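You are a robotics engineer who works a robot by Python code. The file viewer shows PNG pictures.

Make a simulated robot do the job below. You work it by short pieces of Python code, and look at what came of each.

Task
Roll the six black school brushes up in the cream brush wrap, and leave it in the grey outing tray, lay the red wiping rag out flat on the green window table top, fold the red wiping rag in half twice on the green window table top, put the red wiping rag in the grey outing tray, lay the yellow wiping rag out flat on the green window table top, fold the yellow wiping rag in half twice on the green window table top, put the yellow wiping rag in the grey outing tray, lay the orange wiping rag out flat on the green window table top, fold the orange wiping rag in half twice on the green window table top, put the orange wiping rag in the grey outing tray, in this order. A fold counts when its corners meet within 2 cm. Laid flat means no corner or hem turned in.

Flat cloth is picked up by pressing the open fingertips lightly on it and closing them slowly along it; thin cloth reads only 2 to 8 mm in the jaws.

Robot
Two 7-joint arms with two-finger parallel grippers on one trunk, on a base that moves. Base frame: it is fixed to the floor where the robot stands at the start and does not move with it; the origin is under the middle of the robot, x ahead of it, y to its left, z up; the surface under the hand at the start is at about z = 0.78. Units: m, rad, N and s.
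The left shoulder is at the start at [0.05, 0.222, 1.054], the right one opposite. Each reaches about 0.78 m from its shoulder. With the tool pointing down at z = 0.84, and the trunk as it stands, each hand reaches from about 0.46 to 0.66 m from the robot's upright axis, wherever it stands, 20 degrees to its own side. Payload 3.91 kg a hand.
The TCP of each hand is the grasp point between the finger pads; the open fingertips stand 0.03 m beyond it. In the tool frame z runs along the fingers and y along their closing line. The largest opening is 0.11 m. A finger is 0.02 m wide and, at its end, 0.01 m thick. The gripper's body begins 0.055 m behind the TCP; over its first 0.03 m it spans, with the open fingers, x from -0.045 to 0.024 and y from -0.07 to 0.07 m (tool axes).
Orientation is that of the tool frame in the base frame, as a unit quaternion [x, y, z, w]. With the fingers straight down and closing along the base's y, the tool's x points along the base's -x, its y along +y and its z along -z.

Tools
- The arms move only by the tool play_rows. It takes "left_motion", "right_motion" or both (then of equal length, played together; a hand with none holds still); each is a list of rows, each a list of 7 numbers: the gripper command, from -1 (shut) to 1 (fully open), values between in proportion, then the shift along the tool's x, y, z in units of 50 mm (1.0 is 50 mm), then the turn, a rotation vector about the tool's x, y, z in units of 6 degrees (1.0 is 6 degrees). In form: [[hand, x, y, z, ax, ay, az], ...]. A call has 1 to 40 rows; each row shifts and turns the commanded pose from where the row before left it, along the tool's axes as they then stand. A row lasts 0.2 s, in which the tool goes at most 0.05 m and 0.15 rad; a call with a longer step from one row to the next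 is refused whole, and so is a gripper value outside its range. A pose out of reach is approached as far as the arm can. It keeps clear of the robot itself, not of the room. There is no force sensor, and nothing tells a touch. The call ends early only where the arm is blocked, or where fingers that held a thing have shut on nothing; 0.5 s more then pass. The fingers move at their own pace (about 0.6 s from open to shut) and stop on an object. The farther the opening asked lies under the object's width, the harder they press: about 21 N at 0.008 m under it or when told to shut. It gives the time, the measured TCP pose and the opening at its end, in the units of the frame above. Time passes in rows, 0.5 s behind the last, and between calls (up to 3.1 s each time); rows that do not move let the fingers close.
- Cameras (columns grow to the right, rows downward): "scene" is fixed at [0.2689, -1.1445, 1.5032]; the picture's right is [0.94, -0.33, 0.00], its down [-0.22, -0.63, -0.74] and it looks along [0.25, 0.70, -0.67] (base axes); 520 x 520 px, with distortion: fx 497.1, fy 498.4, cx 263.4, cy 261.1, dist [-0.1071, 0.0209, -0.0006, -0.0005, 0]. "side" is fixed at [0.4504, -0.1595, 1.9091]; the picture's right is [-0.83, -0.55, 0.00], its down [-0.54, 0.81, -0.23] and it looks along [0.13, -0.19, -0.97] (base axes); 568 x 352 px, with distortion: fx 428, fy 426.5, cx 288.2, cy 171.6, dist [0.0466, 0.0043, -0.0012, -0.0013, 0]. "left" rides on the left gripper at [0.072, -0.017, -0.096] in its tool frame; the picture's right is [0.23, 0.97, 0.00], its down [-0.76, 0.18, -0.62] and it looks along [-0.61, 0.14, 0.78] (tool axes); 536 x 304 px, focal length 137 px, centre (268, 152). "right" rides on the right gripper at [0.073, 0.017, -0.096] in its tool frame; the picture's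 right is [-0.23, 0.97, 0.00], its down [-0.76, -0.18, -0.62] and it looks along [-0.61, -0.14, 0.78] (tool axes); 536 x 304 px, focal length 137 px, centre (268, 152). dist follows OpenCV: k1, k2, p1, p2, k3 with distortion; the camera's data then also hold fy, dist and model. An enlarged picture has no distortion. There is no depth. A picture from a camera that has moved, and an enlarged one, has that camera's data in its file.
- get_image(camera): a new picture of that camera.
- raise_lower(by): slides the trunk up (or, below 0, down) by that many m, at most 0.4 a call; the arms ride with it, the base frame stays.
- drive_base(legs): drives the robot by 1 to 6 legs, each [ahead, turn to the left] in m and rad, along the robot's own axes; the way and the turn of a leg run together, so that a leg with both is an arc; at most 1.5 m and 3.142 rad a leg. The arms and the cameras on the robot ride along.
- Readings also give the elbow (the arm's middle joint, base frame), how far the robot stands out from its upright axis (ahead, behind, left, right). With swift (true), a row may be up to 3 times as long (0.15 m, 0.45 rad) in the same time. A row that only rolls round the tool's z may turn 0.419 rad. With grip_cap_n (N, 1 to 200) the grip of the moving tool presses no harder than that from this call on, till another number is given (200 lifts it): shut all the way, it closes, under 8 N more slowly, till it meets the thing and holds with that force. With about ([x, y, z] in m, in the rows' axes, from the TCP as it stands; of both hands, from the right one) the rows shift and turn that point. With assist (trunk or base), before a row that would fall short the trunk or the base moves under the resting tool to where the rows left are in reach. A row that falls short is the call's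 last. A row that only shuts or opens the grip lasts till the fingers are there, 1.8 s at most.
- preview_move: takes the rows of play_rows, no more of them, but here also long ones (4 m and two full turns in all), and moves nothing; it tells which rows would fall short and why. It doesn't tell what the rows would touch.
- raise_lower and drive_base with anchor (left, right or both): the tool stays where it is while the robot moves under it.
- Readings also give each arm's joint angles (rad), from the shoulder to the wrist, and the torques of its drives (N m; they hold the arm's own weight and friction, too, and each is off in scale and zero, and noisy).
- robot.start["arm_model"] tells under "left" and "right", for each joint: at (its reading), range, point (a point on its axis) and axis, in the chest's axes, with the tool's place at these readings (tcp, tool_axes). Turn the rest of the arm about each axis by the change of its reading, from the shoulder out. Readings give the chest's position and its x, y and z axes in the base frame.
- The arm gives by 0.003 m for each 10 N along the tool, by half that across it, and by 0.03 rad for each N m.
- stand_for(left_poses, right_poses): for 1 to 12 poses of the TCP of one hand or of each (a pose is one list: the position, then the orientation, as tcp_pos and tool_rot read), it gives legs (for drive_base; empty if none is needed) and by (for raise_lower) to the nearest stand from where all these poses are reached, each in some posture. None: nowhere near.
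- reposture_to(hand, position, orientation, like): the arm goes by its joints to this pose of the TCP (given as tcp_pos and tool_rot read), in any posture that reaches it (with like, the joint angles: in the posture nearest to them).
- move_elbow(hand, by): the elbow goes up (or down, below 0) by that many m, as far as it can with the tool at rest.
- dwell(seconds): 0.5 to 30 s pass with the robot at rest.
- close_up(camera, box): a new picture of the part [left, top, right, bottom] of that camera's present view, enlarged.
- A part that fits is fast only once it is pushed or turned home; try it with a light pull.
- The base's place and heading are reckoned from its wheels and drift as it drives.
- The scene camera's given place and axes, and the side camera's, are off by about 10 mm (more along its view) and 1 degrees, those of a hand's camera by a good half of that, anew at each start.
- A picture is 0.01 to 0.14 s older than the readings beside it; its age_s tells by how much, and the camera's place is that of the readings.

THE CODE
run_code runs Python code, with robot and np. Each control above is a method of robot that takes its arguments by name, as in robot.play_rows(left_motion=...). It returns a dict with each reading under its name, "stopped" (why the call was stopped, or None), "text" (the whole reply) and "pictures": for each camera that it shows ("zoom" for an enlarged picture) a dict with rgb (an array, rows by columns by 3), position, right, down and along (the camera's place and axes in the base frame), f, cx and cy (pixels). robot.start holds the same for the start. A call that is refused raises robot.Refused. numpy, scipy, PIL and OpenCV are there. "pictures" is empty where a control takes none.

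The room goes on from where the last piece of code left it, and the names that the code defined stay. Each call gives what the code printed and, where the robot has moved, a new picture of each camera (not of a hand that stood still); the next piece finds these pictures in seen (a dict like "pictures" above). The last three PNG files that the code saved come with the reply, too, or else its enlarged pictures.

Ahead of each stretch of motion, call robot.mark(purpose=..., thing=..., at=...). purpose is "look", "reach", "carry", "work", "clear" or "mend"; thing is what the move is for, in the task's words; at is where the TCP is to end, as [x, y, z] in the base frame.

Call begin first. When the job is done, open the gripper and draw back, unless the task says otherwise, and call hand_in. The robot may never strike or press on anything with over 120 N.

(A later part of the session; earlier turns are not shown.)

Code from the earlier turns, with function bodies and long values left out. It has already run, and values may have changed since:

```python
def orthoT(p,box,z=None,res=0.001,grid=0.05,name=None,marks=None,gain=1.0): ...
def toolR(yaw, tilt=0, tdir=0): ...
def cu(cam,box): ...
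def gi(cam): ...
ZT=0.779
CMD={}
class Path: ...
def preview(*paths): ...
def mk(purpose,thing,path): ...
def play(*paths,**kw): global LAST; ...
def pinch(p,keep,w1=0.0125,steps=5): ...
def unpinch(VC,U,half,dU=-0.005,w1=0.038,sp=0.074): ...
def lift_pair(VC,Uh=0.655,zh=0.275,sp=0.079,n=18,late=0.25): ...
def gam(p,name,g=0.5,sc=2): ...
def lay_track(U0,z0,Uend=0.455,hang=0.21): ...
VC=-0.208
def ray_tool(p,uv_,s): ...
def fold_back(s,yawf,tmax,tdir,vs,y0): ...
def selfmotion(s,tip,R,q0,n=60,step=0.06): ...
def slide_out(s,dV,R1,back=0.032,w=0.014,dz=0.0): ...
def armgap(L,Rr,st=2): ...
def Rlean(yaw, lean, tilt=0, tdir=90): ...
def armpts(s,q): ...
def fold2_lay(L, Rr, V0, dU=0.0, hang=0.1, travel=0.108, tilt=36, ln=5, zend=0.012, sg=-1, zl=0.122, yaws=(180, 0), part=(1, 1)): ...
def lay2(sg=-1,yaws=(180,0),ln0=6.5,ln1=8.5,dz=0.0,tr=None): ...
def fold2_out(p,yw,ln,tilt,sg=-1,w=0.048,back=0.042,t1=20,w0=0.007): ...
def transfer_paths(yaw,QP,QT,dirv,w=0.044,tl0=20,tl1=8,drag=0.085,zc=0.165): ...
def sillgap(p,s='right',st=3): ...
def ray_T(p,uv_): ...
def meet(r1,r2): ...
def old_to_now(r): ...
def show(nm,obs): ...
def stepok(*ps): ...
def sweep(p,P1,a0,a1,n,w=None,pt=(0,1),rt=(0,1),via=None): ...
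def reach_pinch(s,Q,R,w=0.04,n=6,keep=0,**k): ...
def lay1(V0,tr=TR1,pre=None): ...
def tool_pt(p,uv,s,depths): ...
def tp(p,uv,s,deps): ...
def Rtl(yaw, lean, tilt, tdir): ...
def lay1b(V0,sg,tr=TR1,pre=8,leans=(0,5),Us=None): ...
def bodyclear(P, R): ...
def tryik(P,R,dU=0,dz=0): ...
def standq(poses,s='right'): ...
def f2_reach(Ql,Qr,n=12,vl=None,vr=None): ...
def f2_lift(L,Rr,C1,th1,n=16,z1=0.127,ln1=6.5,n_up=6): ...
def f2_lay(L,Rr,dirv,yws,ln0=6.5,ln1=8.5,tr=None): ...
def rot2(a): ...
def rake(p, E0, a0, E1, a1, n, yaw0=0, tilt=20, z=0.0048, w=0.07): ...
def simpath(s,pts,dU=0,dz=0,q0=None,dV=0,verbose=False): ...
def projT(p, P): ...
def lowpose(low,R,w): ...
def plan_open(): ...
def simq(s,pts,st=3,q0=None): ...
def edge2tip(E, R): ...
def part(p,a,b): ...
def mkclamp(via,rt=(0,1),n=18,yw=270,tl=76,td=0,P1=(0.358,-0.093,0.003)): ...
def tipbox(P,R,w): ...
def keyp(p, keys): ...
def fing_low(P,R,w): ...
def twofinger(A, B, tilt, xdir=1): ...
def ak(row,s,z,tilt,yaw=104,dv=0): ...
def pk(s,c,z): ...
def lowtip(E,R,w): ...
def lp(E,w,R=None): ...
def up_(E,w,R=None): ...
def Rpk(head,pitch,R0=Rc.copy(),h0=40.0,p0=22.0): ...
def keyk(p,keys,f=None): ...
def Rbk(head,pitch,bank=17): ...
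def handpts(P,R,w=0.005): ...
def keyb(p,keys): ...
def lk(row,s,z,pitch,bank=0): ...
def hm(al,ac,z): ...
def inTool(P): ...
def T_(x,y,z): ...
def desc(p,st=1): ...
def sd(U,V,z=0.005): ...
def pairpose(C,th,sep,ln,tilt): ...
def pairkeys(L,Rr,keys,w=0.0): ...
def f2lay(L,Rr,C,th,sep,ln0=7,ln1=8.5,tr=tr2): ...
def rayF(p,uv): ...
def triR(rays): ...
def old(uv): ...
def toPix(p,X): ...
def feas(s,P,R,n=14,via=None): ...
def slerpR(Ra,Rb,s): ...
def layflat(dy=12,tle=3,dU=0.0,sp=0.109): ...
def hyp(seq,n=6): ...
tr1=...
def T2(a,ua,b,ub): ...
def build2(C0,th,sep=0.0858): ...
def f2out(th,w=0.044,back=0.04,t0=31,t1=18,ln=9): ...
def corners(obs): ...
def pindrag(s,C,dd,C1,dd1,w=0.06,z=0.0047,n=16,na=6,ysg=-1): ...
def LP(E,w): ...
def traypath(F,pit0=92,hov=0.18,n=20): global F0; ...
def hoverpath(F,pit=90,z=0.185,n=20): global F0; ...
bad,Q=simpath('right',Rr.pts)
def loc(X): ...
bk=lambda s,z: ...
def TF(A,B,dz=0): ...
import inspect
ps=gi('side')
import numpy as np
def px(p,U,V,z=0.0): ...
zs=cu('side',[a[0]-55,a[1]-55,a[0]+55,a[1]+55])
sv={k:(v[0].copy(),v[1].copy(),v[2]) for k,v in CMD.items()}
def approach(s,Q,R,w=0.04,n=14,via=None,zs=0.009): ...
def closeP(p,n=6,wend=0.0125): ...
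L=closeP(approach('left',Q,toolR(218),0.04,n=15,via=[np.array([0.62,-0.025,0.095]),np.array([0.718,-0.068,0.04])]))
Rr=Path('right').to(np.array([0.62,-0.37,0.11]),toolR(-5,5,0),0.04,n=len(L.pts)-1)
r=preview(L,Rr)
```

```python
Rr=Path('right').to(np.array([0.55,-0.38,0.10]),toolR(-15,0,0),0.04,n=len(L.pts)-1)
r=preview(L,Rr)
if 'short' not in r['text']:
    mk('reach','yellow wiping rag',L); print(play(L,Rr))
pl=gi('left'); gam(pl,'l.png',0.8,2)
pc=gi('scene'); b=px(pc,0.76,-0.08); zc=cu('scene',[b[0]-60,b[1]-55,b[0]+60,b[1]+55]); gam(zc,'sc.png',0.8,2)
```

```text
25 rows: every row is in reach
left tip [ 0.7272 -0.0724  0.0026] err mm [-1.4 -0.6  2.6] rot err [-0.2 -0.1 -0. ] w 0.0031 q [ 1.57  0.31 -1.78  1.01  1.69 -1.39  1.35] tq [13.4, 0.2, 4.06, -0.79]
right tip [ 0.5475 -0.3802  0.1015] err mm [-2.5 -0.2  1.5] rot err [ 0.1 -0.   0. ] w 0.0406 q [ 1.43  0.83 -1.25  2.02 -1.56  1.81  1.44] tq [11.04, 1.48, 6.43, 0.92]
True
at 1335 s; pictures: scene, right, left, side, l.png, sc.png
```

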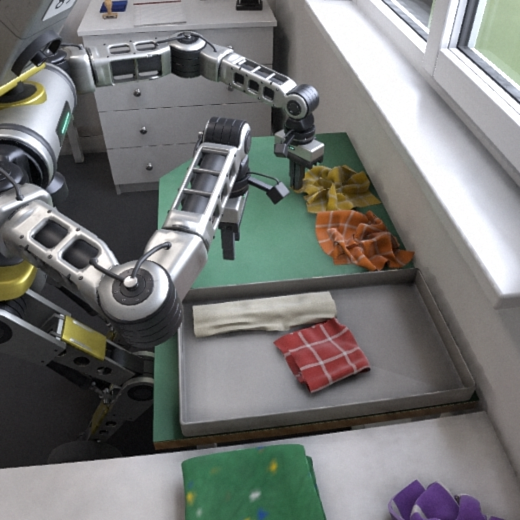

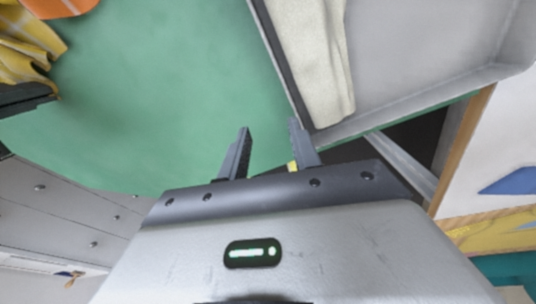

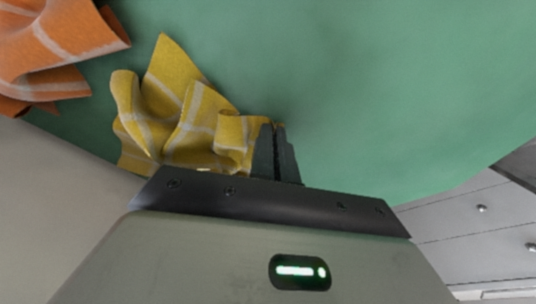

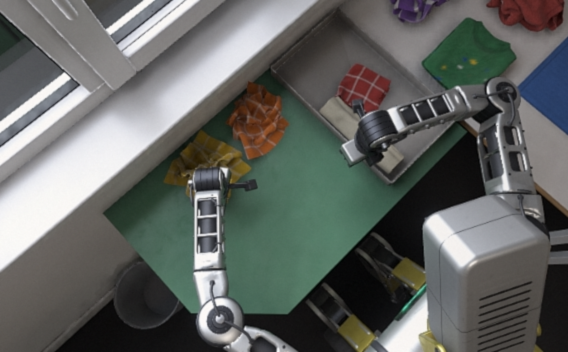

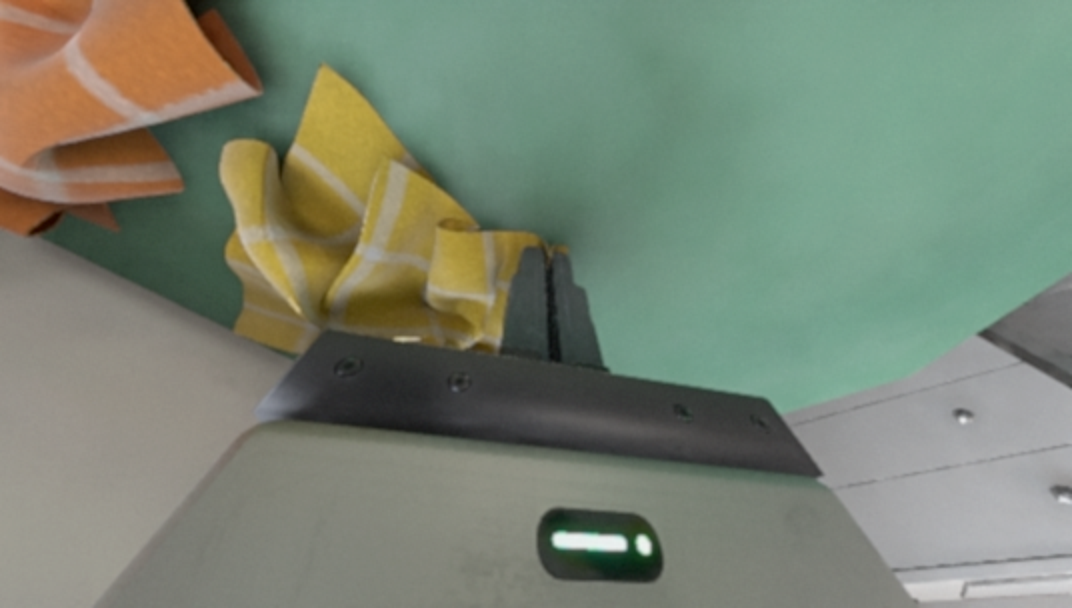

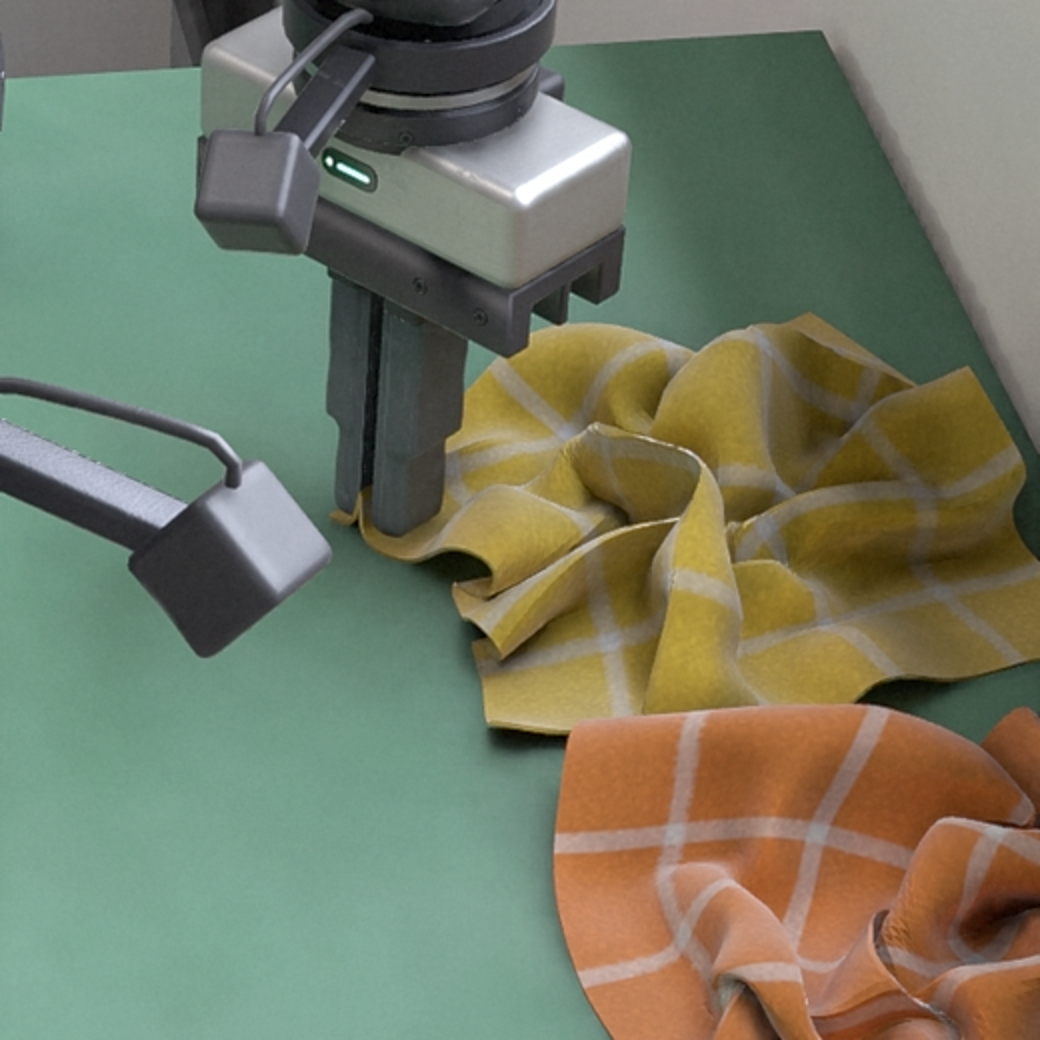

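```python
L=Path('left').to(np.array([0.635,-0.025,0.018]),toolR(208),0.0,n=9,via=[np.array([0.712,-0.062,0.014])])
r=preview(L)
if 'short' not in r['text']:
    mk('work','yellow wiping rag',L); print(play(L))
def looks(U=0.72,V=-0.1,box=(0.56,0.92,-0.28,0.08),res=0.0004,hw=70,hc=60,zs_=0.003):
    global ps,pc,zs,zc
    ps=gi('side'); pc=gi('scene')
    a=px(ps,U,V); b=px(pc,U,V)
    zs=cu('side',[a[0]-hw,a[1]-hw,a[0]+hw,a[1]+hw]); zc=cu('scene',[b[0]-hc,b[1]-hc,b[0]+hc,b[1]+hc])
    orthoT(zs,box,z=ZT+zs_,res=res,grid=0.02,name='o1.png',gain=1.4)
    gam(zc,'sc.png',0.8,2)
looks()
```

```text
9 rows: every row is in reach
left tip [ 0.6332 -0.0251  0.0196] err mm [-1.8 -0.1  1.6] rot err [-0.1  0.2 -0. ] w 0.0031 q [ 1.68  0.67 -1.83  1.63  1.65 -1.38  1.42] tq [12.09, -0.74, 5.59, -0.6]
True
at 1338 s; pictures: scene, left, side, o1.png, sc.png
```

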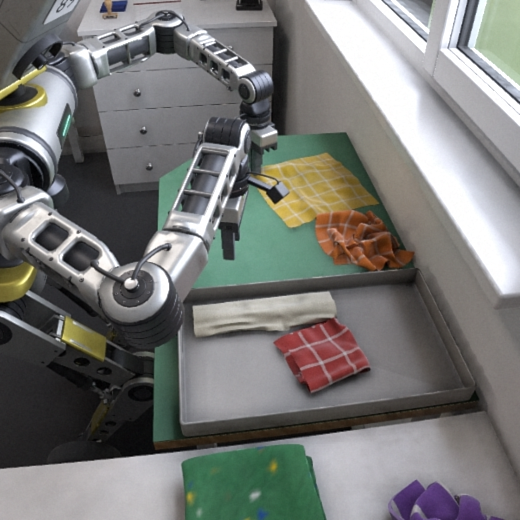

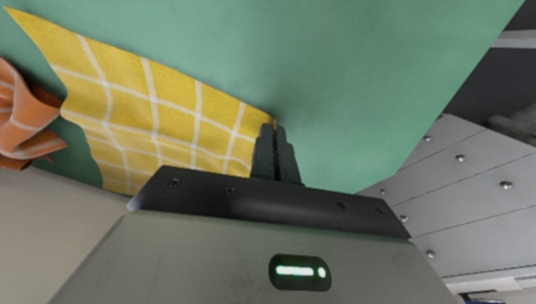

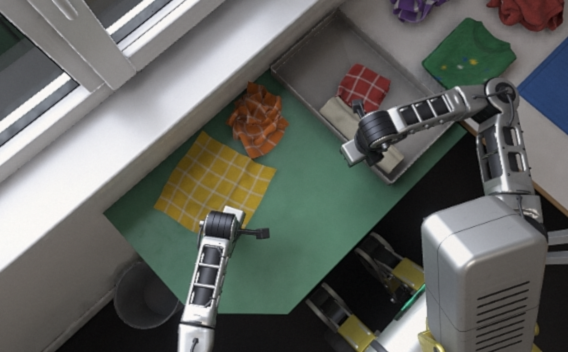

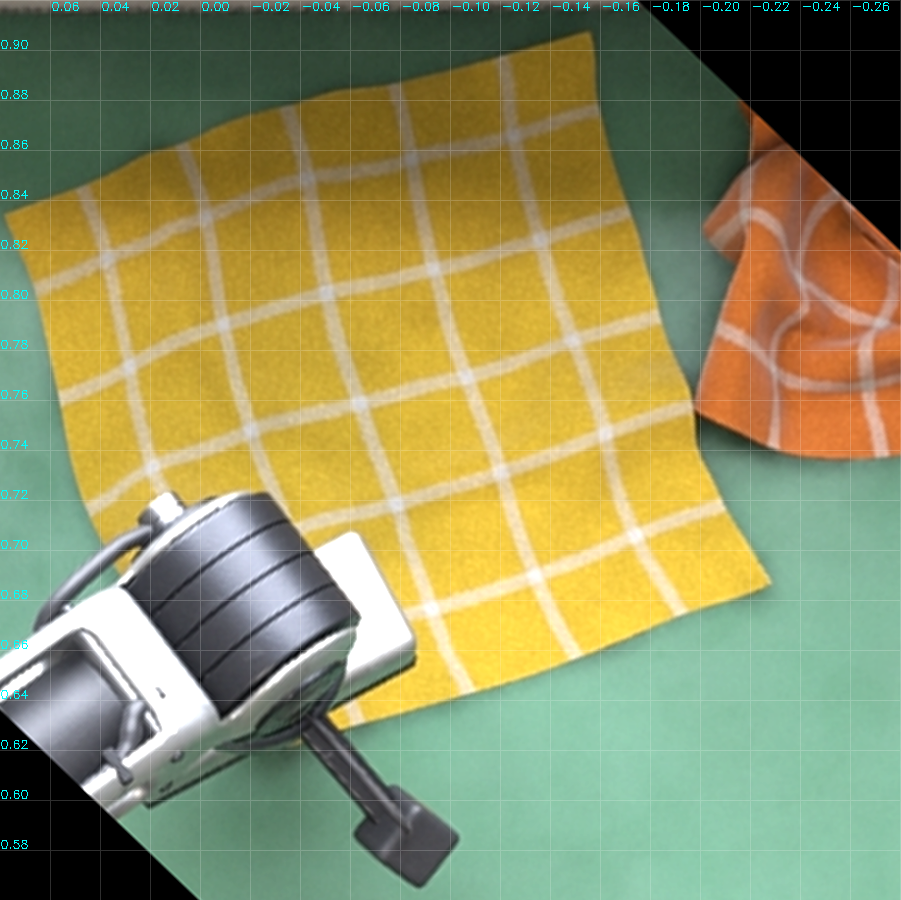

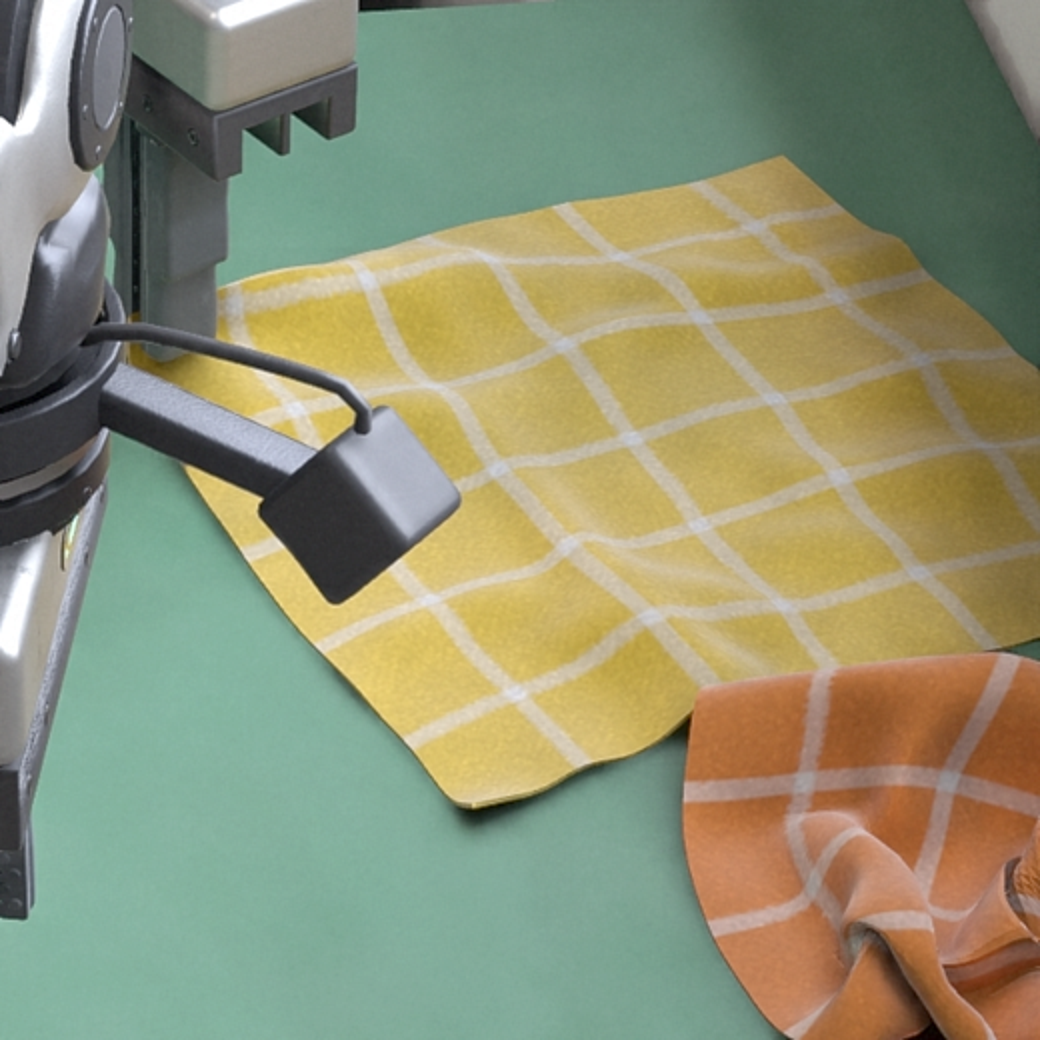

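```python
sv={k:(v[0].copy(),v[1].copy(),v[2]) for k,v in CMD.items()}
CMD['left']=(np.array([0.655,VC+0.079,0.275]),toolR(180),0.0); CMD['right']=(np.array([0.655,VC-0.079,0.275]),toolR(180),0.0)
try:
    o=lay_track(0.655,0.275); print(type(o),len(o)); print(np.round(np.array(o)[-8:],4))
except Exception as e:
    import traceback; traceback.print_exc()
CMD['left']=(np.array([0.455,VC+0.079,0.006]),toolR(180),0.0); CMD['right']=(np.array([0.455,VC-0.079,0.006]),toolR(180),0.0)
try:
    L,Rr=unpinch(VC,0.455,0.1235)
    for P,R,w in L.pts: print(np.round(P-np.array([0.455,VC+0.079,0]),4),round(float(w),4))
except Exception as e:
    import traceback; traceback.print_exc()
for k in sv: CMD[k]=sv[k]
pl=gi('left'); z=cu('left',[215,85,325,175]); gam(z,'l.png',0.8,1)
```

```text
<class 'list'> 14
[[0.5592 0.1336]
 [0.5383 0.1189]
 [0.5195 0.1037]
 [0.5026 0.0882]
 [0.4877 0.0722]
 [0.4748 0.0559]
 [0.4639 0.0391]
 [0.455  0.022 ]]
[0.    0.    0.006] 0.0
[ 0.     -0.005   0.0035] 0.0
[ 0.     -0.004   0.0006] 0.0
[0.     0.003  0.0006] 0.013
[-0.0012  0.0074  0.0006] 0.0192
[-0.0025  0.0118  0.0006] 0.0255
[-0.0037  0.0161  0.0006] 0.0318
[-0.005   0.0205  0.0006] 0.038
[-0.005   0.0205  0.0006] 0.038
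[-0.005   0.0205  0.0092] 0.038
[-0.005   0.0205  0.022 ] 0.038
[-0.005   0.0205  0.0306] 0.038
at 1338 s; pictures: l.png
```

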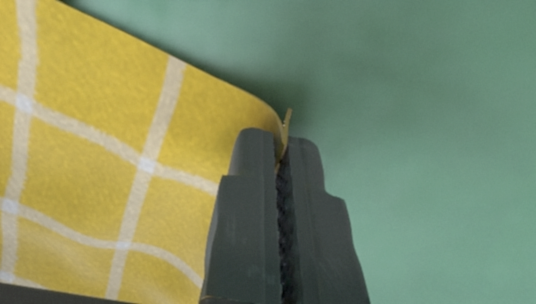

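```python
L=Path('left').to(np.array([0.485,-0.055,0.013]),toolR(206),0.0,n=12)
r=preview(L)
if 'short' not in r['text']:
    mk('work','yellow wiping rag',L); print(play(L))
looks(0.6,-0.1,box=(0.42,0.82,-0.30,0.14),res=0.00045,hw=85,hc=75)
z=cu('left',[215,85,325,175]); gam(z,'l.png',0.8,1)
```

```text
12 rows: every row is in reach
left tip [ 0.4837 -0.055   0.0139] err mm [-1.3  0.   0.9] rot err [ 0.1  0.1 -0.1] w 0.0031 q [ 1.68  0.8  -1.85  2.24  1.5  -1.36  1.88] tq [8.84, -0.83, 4.75, 0.27]
True
at 1341 s; pictures: scene, left, side, o1.png, sc.png, l.png
```

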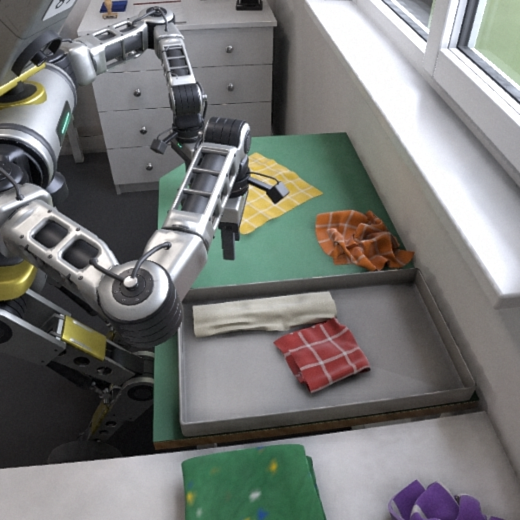

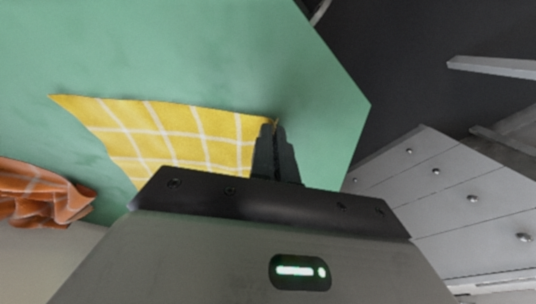

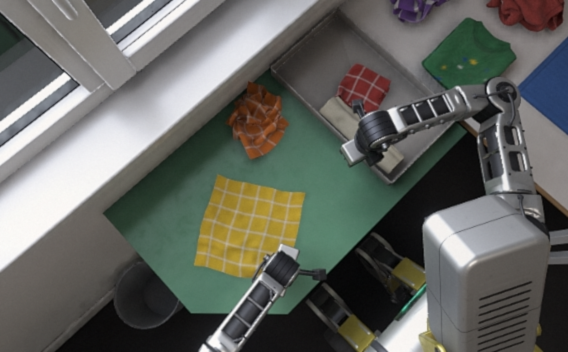

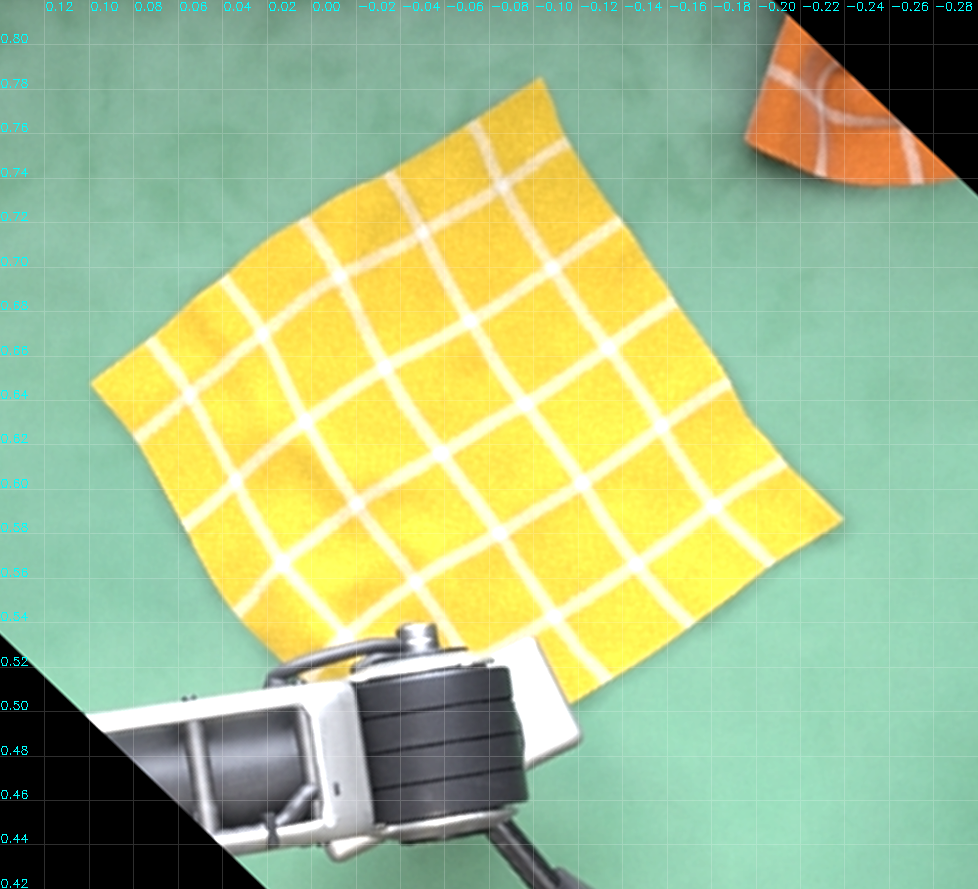

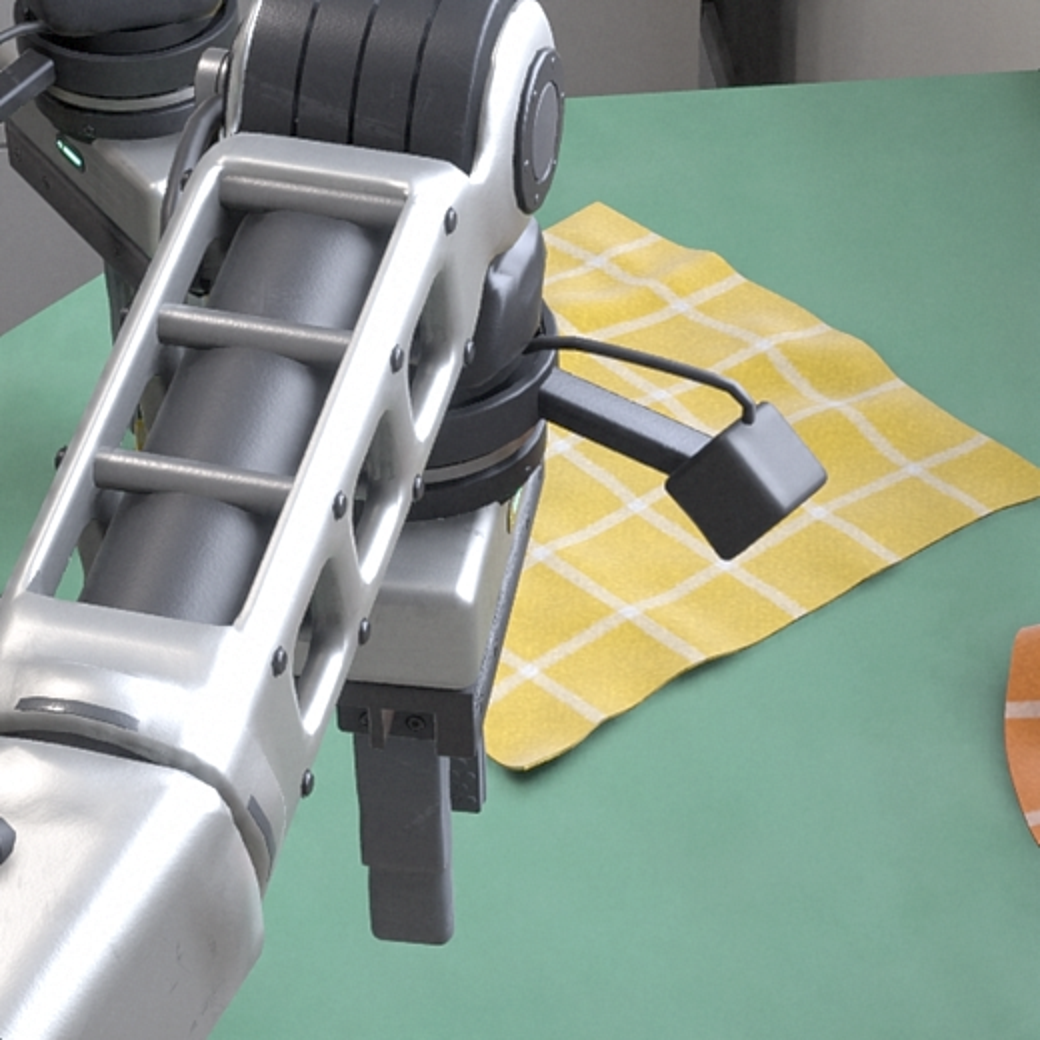

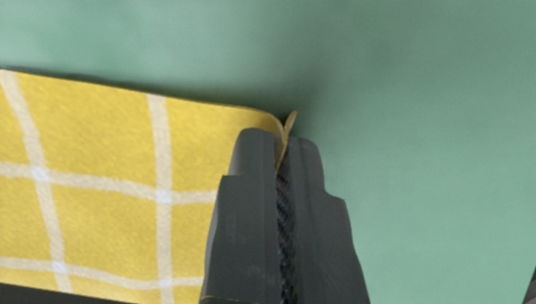

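```python
def uv(a): return np.array([np.cos(np.radians(a)),np.sin(np.radians(a)),0.0])
ZZ=np.array([0,0,1.0])
o_=uv(121); a_=uv(31); B=np.array([0.484,-0.055,0.0]); Ry=toolR(211)
L=Path('left').add(B+ZZ*0.009,toolR(208.5),0).add(B-0.002*o_+ZZ*0.0055,Ry,0).add(B-0.005*o_+ZZ*0.003,Ry,0).add(B-0.005*o_+ZZ*0.0004,Ry,0)
r=preview(L)
if 'short' not in r['text']:
    mk('work','yellow wiping rag',L); print(play(L))
z=cu('left',[235,95,315,160]); gam(z,'l.png',0.8,1)
pr=gi('right'); b=px(pr,0.484,-0.055); print(b)
z2=cu('right',[max(0,b[0]-45),b[1]-30,b[0]+45,b[1]+30]); gam(z2,'r.png',0.8,1)
```

```text
4 rows: every row is in reach
left tip [ 0.4853 -0.0594  0.0026] err mm [-1.3 -0.1  2.2] rot err [-0.  -0.3 -0. ] w 0.0031 q [ 1.65  0.78 -1.86  2.23  1.46 -1.35  1.98] tq [8.18, -0.22, 4.4, 0.08]
True
[170.5377 179.9758]
at 1342 s; pictures: scene, left, side, l.png, r.png
```

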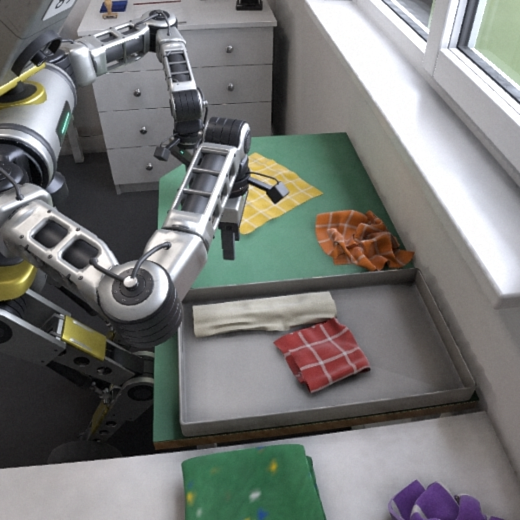

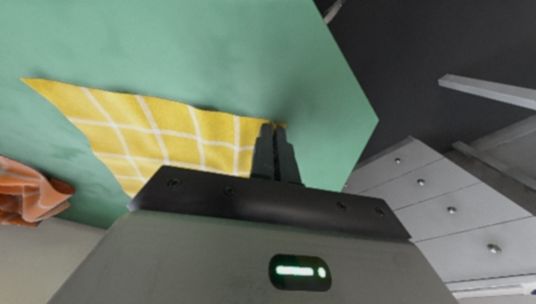

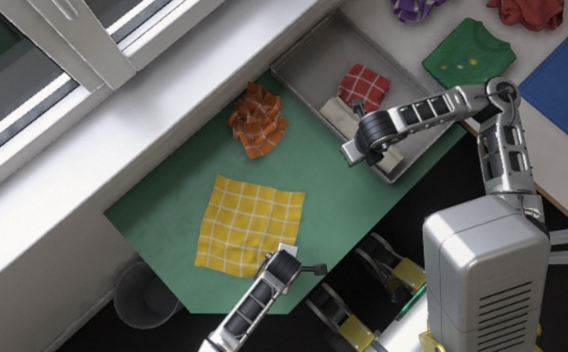

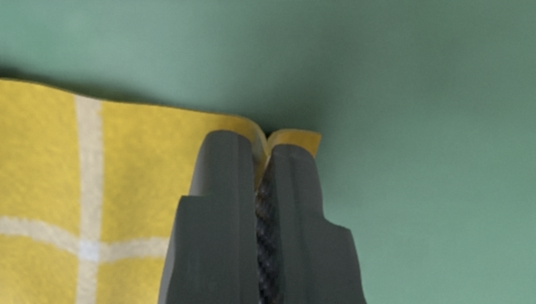

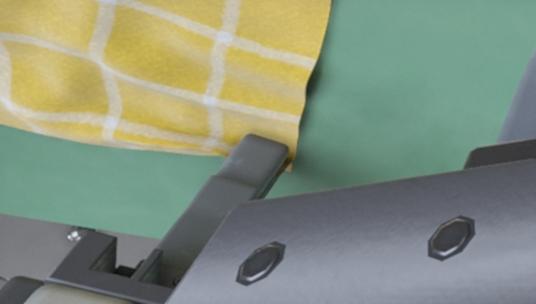

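```python
L=Path('left')
for s_,aa,w in [(0.002,0,0.013),(0.0064,-0.0012,0.0192),(0.0108,-0.0025,0.0255),(0.0151,-0.0037,0.0318),(0.0195,-0.005,0.038),(0.0195,-0.005,0.038)]:
    L.add(B+s_*o_+aa*a_+ZZ*0.0004,Ry,w)
E=B+0.0195*o_-0.005*a_
for z_,s_ in [(0.009,0),(0.024,0.002),(0.042,0.008),(0.055,0.018),(0.06,0.025)]:
    L.add(E+ZZ*z_+s_*o_,Ry,0.04)
r=preview(L)
if 'short' not in r['text']:
    mk('clear','yellow wiping rag',L); print(play(L))
looks(0.6,-0.08,box=(0.42,0.82,-0.28,0.14),res=0.00045,hw=100,hc=75)
z=cu('left',[150,60,330,170]); gam(z,'l.png',0.8,2)
```

```text
11 rows: every row is in reach
left tip [ 0.4556 -0.0196  0.0608] err mm [-1.2 -0.1  0.8] rot err [-0.1 -0.3 -0. ] w 0.04 q [ 1.79  0.99 -1.79  2.4   1.62 -1.46  1.92] tq [8.0, -1.17, 4.44, -0.47]
True
at 1345 s; pictures: scene, left, side, o1.png, sc.png, l.png
```

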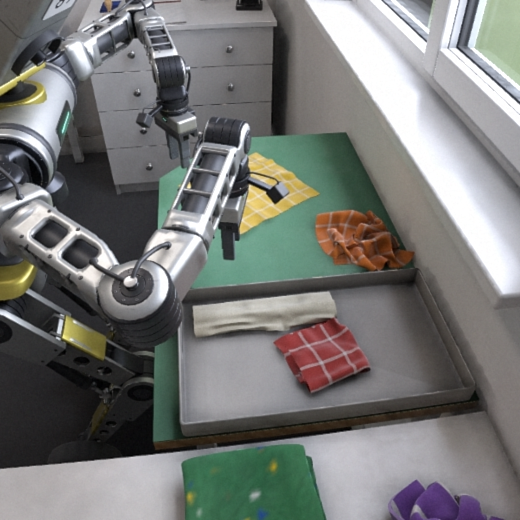

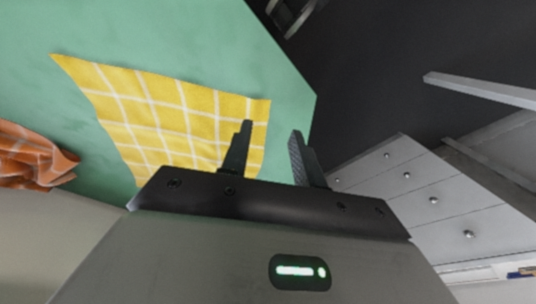

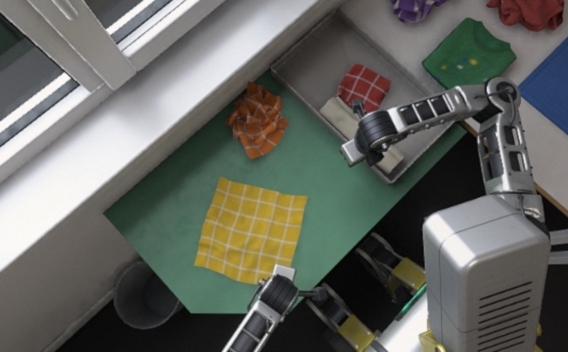

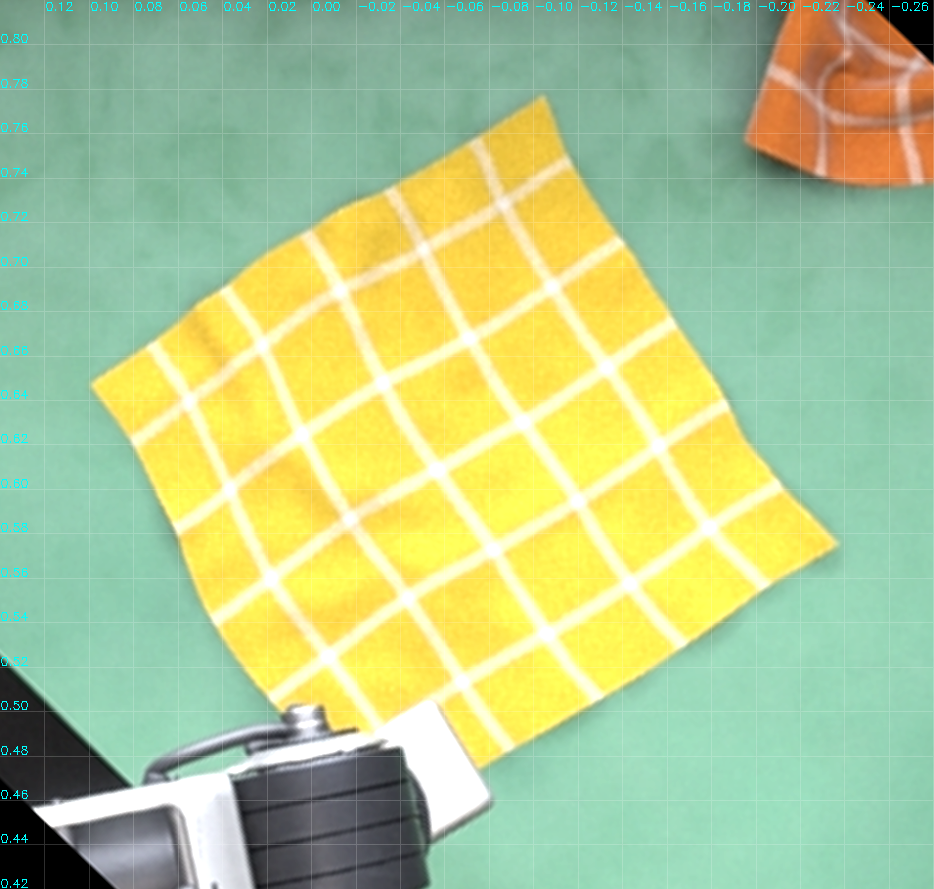

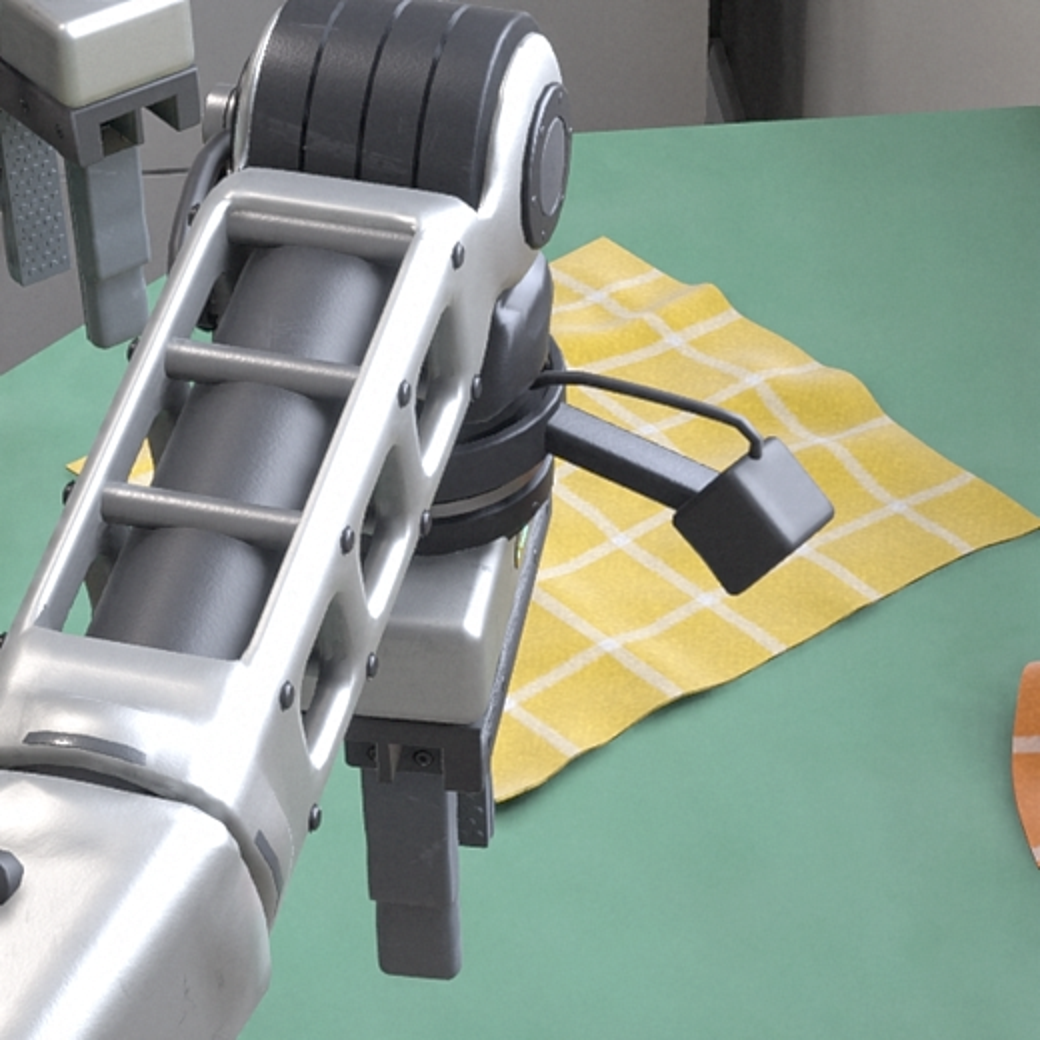

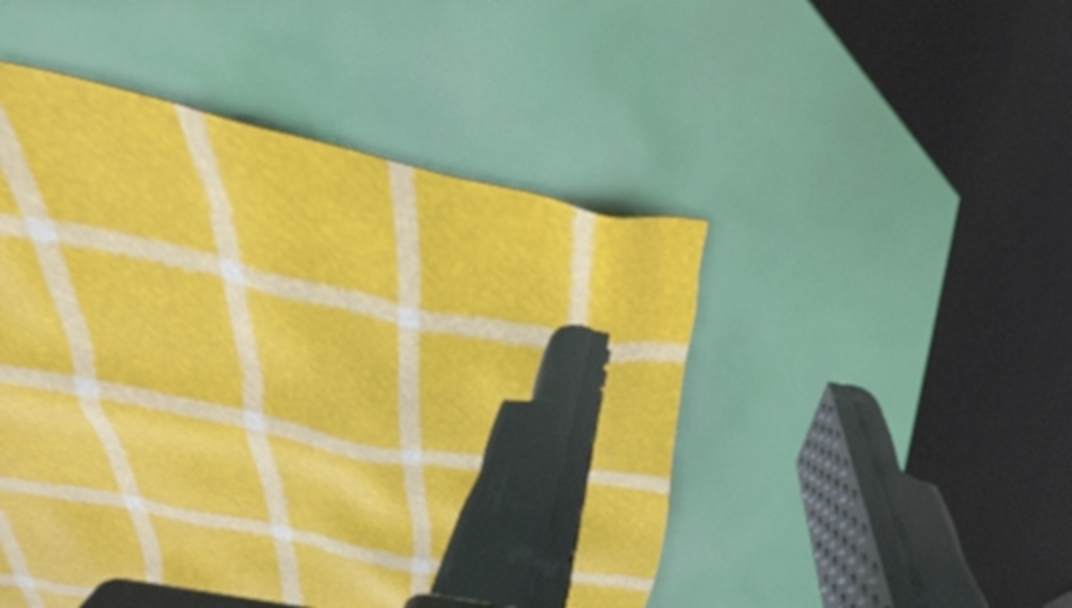

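```python
import cv2
pl=gi('left'); pr=gi('right')
def orthoArr(p,box,z=0.002,res=0.0005):
    U=np.arange(box[1],box[0],-res); V=np.arange(box[3],box[2],-res)
    UU,VV=np.meshgrid(U,V,indexing='ij')
    P=np.stack([UU,VV,np.full_like(UU,z)],-1).reshape(-1,3)
    try:
        uvp=np.array(projT(p,P))
        if uvp.shape[0]==2 and uvp.shape[1]!=2: uvp=uvp.T
        assert uvp.shape==(len(P),2)
    except Exception as e:
        print('slow',e); uvp=np.array([projT(p,q) for q in P])
    m=uvp.reshape(len(U),len(V),2).astype(np.float32)
    return cv2.remap(p['rgb'],m[...,0],m[...,1],cv2.INTER_LINEAR)
box=(0.42,0.82,-0.28,0.14)
A=orthoArr(zs,box,res=0.001); Bm=orthoArr(pl,box,res=0.001)
def ym(A):
    A=A.astype(int); return (A[...,0]>A[...,1]-3)&(A[...,0]-A[...,2]>18)&(A[...,1]>0.72*A[...,0])&(A[...,0]>110)
m=ym(A); m2=ym(Bm); m2[:305]=False
mm=(m|m2).astype(np.uint8); mm=cv2.morphologyEx(mm,cv2.MORPH_CLOSE,np.ones((9,9),np.uint8))
n,lab,st,_=cv2.connectedComponentsWithStats(mm); k=1+np.argmax(st[1:,4]); print(st[k,4]/1e6, st[k,4]/1e6/0.248**2)
from PIL import Image
Image.fromarray(np.hstack([A,Bm,np.repeat(((lab==k)*255).astype(np.uint8)[...,None],3,2)])).save('a.png')
orthoT(zs,(0.50,0.72,-0.20,0.08),z=ZT+0.003,res=0.0003,grid=0.02,name='o1.png',gain=1.0)
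sv={k:(v[0].copy(),v[1].copy(),v[2]) for k,v in CMD.items()}
CMD['left']=(np.array([0.475,-0.30,0.146]),toolR(180),0.0); CMD['right']=(np.array([0.671,-0.30,0.146]),toolR(0),0.0)
try:
    L,Rr=lay1b(-0.30,1,tr=tr1,pre=4); desc(L,1); desc(Rr,3); print(tr1)
    CMD['left']=L.pts[-1]
    p=Path('left'); fold2_out(p,180,0,25,sg=1,w=0.04,back=0.03); desc(p,1)
except Exception as e:
    import traceback; traceback.print_exc()
for k in sv: CMD[k]=sv[k]
```

```text
slow `f0` passed has more than 1 dimension.
slow `f0` passed has more than 1 dimension.
0.059161 0.961904916753382
0 [ 0.475 -0.3    0.146] tilt 0 tdir 0 x [-1.  0.  0.] w 0.0
1 [ 0.475 -0.3    0.144] tilt 0 tdir 0 x [-1.  0.  0.] w 0.0
2 [ 0.475 -0.3    0.142] tilt 0 tdir 0 x [-1.  0.  0.] w 0.0
3 [ 0.475 -0.3    0.139] tilt 0 tdir 0 x [-1.  0.  0.] w 0.0
4 [ 0.475 -0.3    0.137] tilt 0 tdir 0 x [-1.  0.  0.] w 0.0
5 [ 0.475 -0.297  0.131] tilt 0 tdir 0 x [-1.  0.  0.] w 0
6 [ 0.475 -0.289  0.123] tilt 0 tdir 0 x [-1.  0.  0.] w 0
7 [ 0.475 -0.276  0.115] tilt 1 tdir -90 x [-1.  0. -0.] w 0
8 [ 0.475 -0.261  0.107] tilt 3 tdir -90 x [-1.  0. -0.] w 0
9 [ 0.475 -0.245  0.098] tilt 5 tdir -90 x [-1.  0. -0.] w 0
10 [ 0.475 -0.23   0.088] tilt 8 tdir -90 x [-1.  0. -0.] w 0
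11 [ 0.475 -0.216  0.077] tilt 11 tdir -90 x [-1.  0. -0.] w 0
12 [ 0.475 -0.203  0.066] tilt 14 tdir -90 x [-1.  0. -0.] w 0
13 [ 0.475 -0.191  0.055] tilt 17 tdir -90 x [-1.  0. -0.] w 0
14 [ 0.475 -0.18   0.043] tilt 20 tdir -90 x [-1.  0. -0.] w 0
15 [ 0.475 -0.169  0.031] tilt 22 tdir -90 x [-1.  0. -0.] w 0
16 [ 0.475 -0.159  0.02 ] tilt 24 tdir -90 x [-1.  0. -0.] w 0
17 [ 0.475 -0.152  0.013] tilt 25 tdir -90 x [-1.  0. -0.] w 0
18 [ 0.475 -0.148  0.011] tilt 25 tdir -90 x [-1.  0. -0.] w 0
0 [ 0.671 -0.3    0.146] tilt 0 tdir 0 x [1. 0. 0.] w 0.0
3 [ 0.671 -0.3    0.139] tilt 4 tdir 0 x [1.   0.   0.07] w 0.0
6 [ 0.671 -0.289  0.123] tilt 5 tdir 0 x [1.   0.   0.09] w 0
9 [ 0.671 -0.245  0.098] tilt 7 tdir -45 x [1.   0.01 0.09] w 0
12 [ 0.671 -0.203  0.066] tilt 15 tdir -70 x [1.   0.02 0.08] w 0
15 [ 0.671 -0.169  0.031] tilt 23 tdir -77 x [1.   0.03 0.08] w 0
18 [ 0.671 -0.148  0.011] tilt 25 tdir -78 x [1.   0.04 0.08] w 0
[(0.003, 0.131, 0), (0.011, 0.123, 0), (0.024, 0.115, 1), (0.039, 0.107, 3), (0.055, 0.098, 5), (0.07, 0.088, 8), (0.084, 0.077, 11), (0.097, 0.066, 14), (0.109, 0.055, 17), (0.12, 0.043, 20), (0.131, 0.031, 22), (0.141, 0.02, 24), (0.148, 0.013, 25), (0.152, 0.011, 25)]
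0 [ 0.475 -0.148  0.011] tilt 25 tdir -90 x [-1.  0. -0.] w 0
1 [ 0.475 -0.153  0.013] tilt 25 tdir -90 x [-1.  0. -0.] w 0.018
2 [ 0.475 -0.16   0.016] tilt 25 tdir -90 x [-1.  0. -0.] w 0.033
3 [ 0.475 -0.163  0.018] tilt 25 tdir -90 x [-1.  0. -0.] w 0.04
4 [ 0.475 -0.163  0.018] tilt 25 tdir -90 x [-1.  0. -0.] w 0.04
5 [ 0.475 -0.157  0.021] tilt 24 tdir -90 x [-1.  0. -0.] w 0.04
6 [ 0.475 -0.151  0.024] tilt 23 tdir -90 x [-1.  0. -0.] w 0.04
7 [ 0.475 -0.145  0.028] tilt 22 tdir -90 x [-1.  0. -0.] w 0.04
8 [ 0.475 -0.139  0.031] tilt 21 tdir -90 x [-1.  0. -0.] w 0.04
9 [ 0.475 -0.133  0.034] tilt 20 tdir -90 x [-1.  0. -0.] w 0.04
at 1345 s; pictures: a.png, o1.png
```

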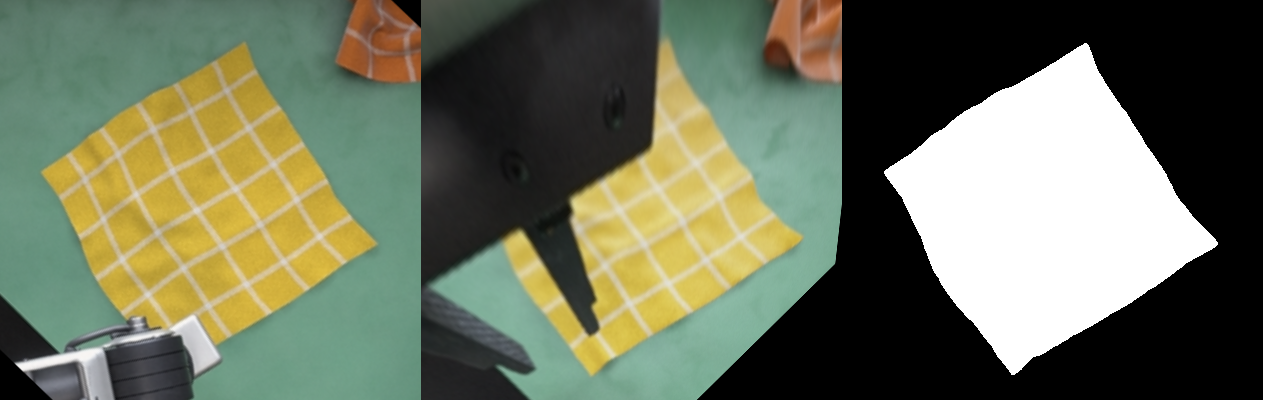

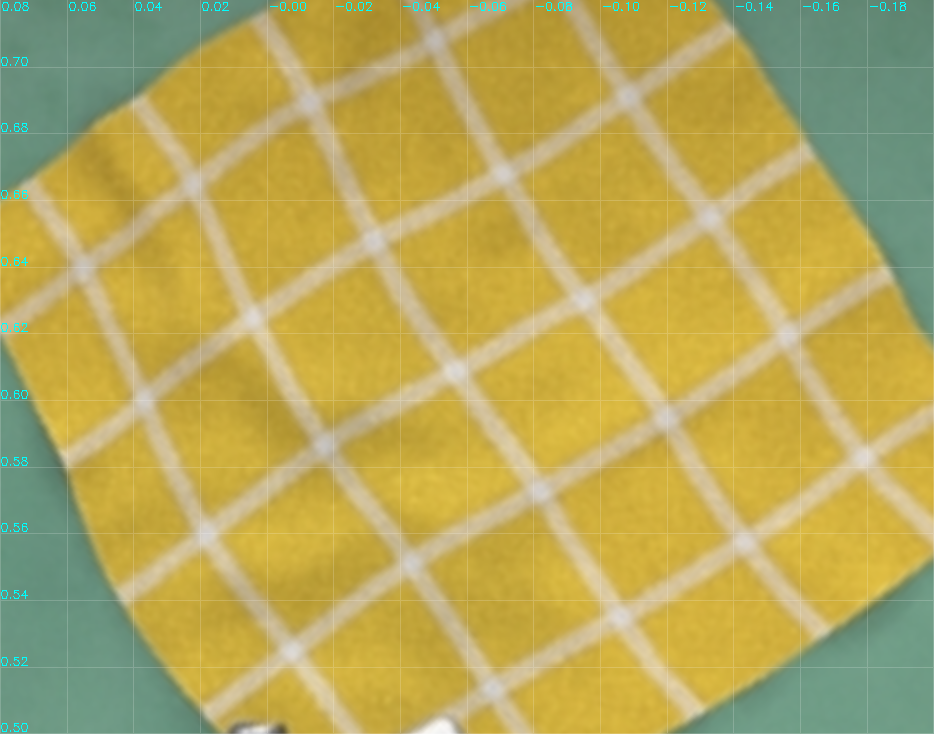

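```python
QL=np.array([0.5538,0.0209,0])+np.array([0.0013,0,0]); QR=np.array([0.6579,-0.1434,0])+np.array([0.001,0,0])
RL_=toolR(126); RR_=toolR(-56.5)
L=Path('left').to(QL+ZZ*0.018,RL_,0.04,n=14,via=[np.array([0.52,0.005,0.06])])
Rr=Path('right').to(QR+ZZ*0.018,RR_,0.04,n=14,via=[np.array([0.635,-0.20,0.075])])
armgap(L,Rr,4)
r=preview(L,Rr)
if 'short' not in r['text']:
    mk('reach','yellow wiping rag',L); print(play(L,Rr))
def handortho(s,Q,hw=0.05,name='a.png',z=0.002,marks=None):
    p=gi(s); b=px(p,Q[0],Q[1],z); zz=cu(s,[b[0]-70,b[1]-55,b[0]+70,b[1]+45])
    orthoT(zz,(Q[0]-hw,Q[0]+hw,Q[1]-hw,Q[1]+hw),z=ZT+z,res=hw*2/600,grid=0.01,name=name,marks=marks)
    return zz
zl=handortho('left',QL,name='l.png'); zr=handortho('right',QR,name='r.png')
```

```text
(0, 235, (0.19)) (4, 195, (0.19)) (8, 143, (0.18)) (12, 106, (0.16)) (14, 97, (0.15))
[ 1.68  0.96 -1.84  2.    1.55 -1.38  0.08] [ 1.4  -0.07 -1.42  1.   -1.81  1.62  2.04]
14 rows: every row is in reach
left tip [0.5547 0.0205 0.0197] err mm [-0.4 -0.4  1.7] rot err [ 0.1 -0.1 -0.3] w 0.04 q [ 1.68  0.96 -1.83  2.    1.55 -1.39  0.08] tq [10.03, -0.05, 5.7, 0.07]
right tip [ 0.6558 -0.1432  0.0191] err mm [-3.1  0.2  1.1] rot err [ 0.2 -0.1  0.1] w 0.0406 q [ 1.43 -0.05 -1.47  1.03 -1.74  1.58  2.07] tq [14.91, -0.38, 5.3, 1.01]
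True
at 1348 s; pictures: scene, right, left, side, l.png, r.png
```

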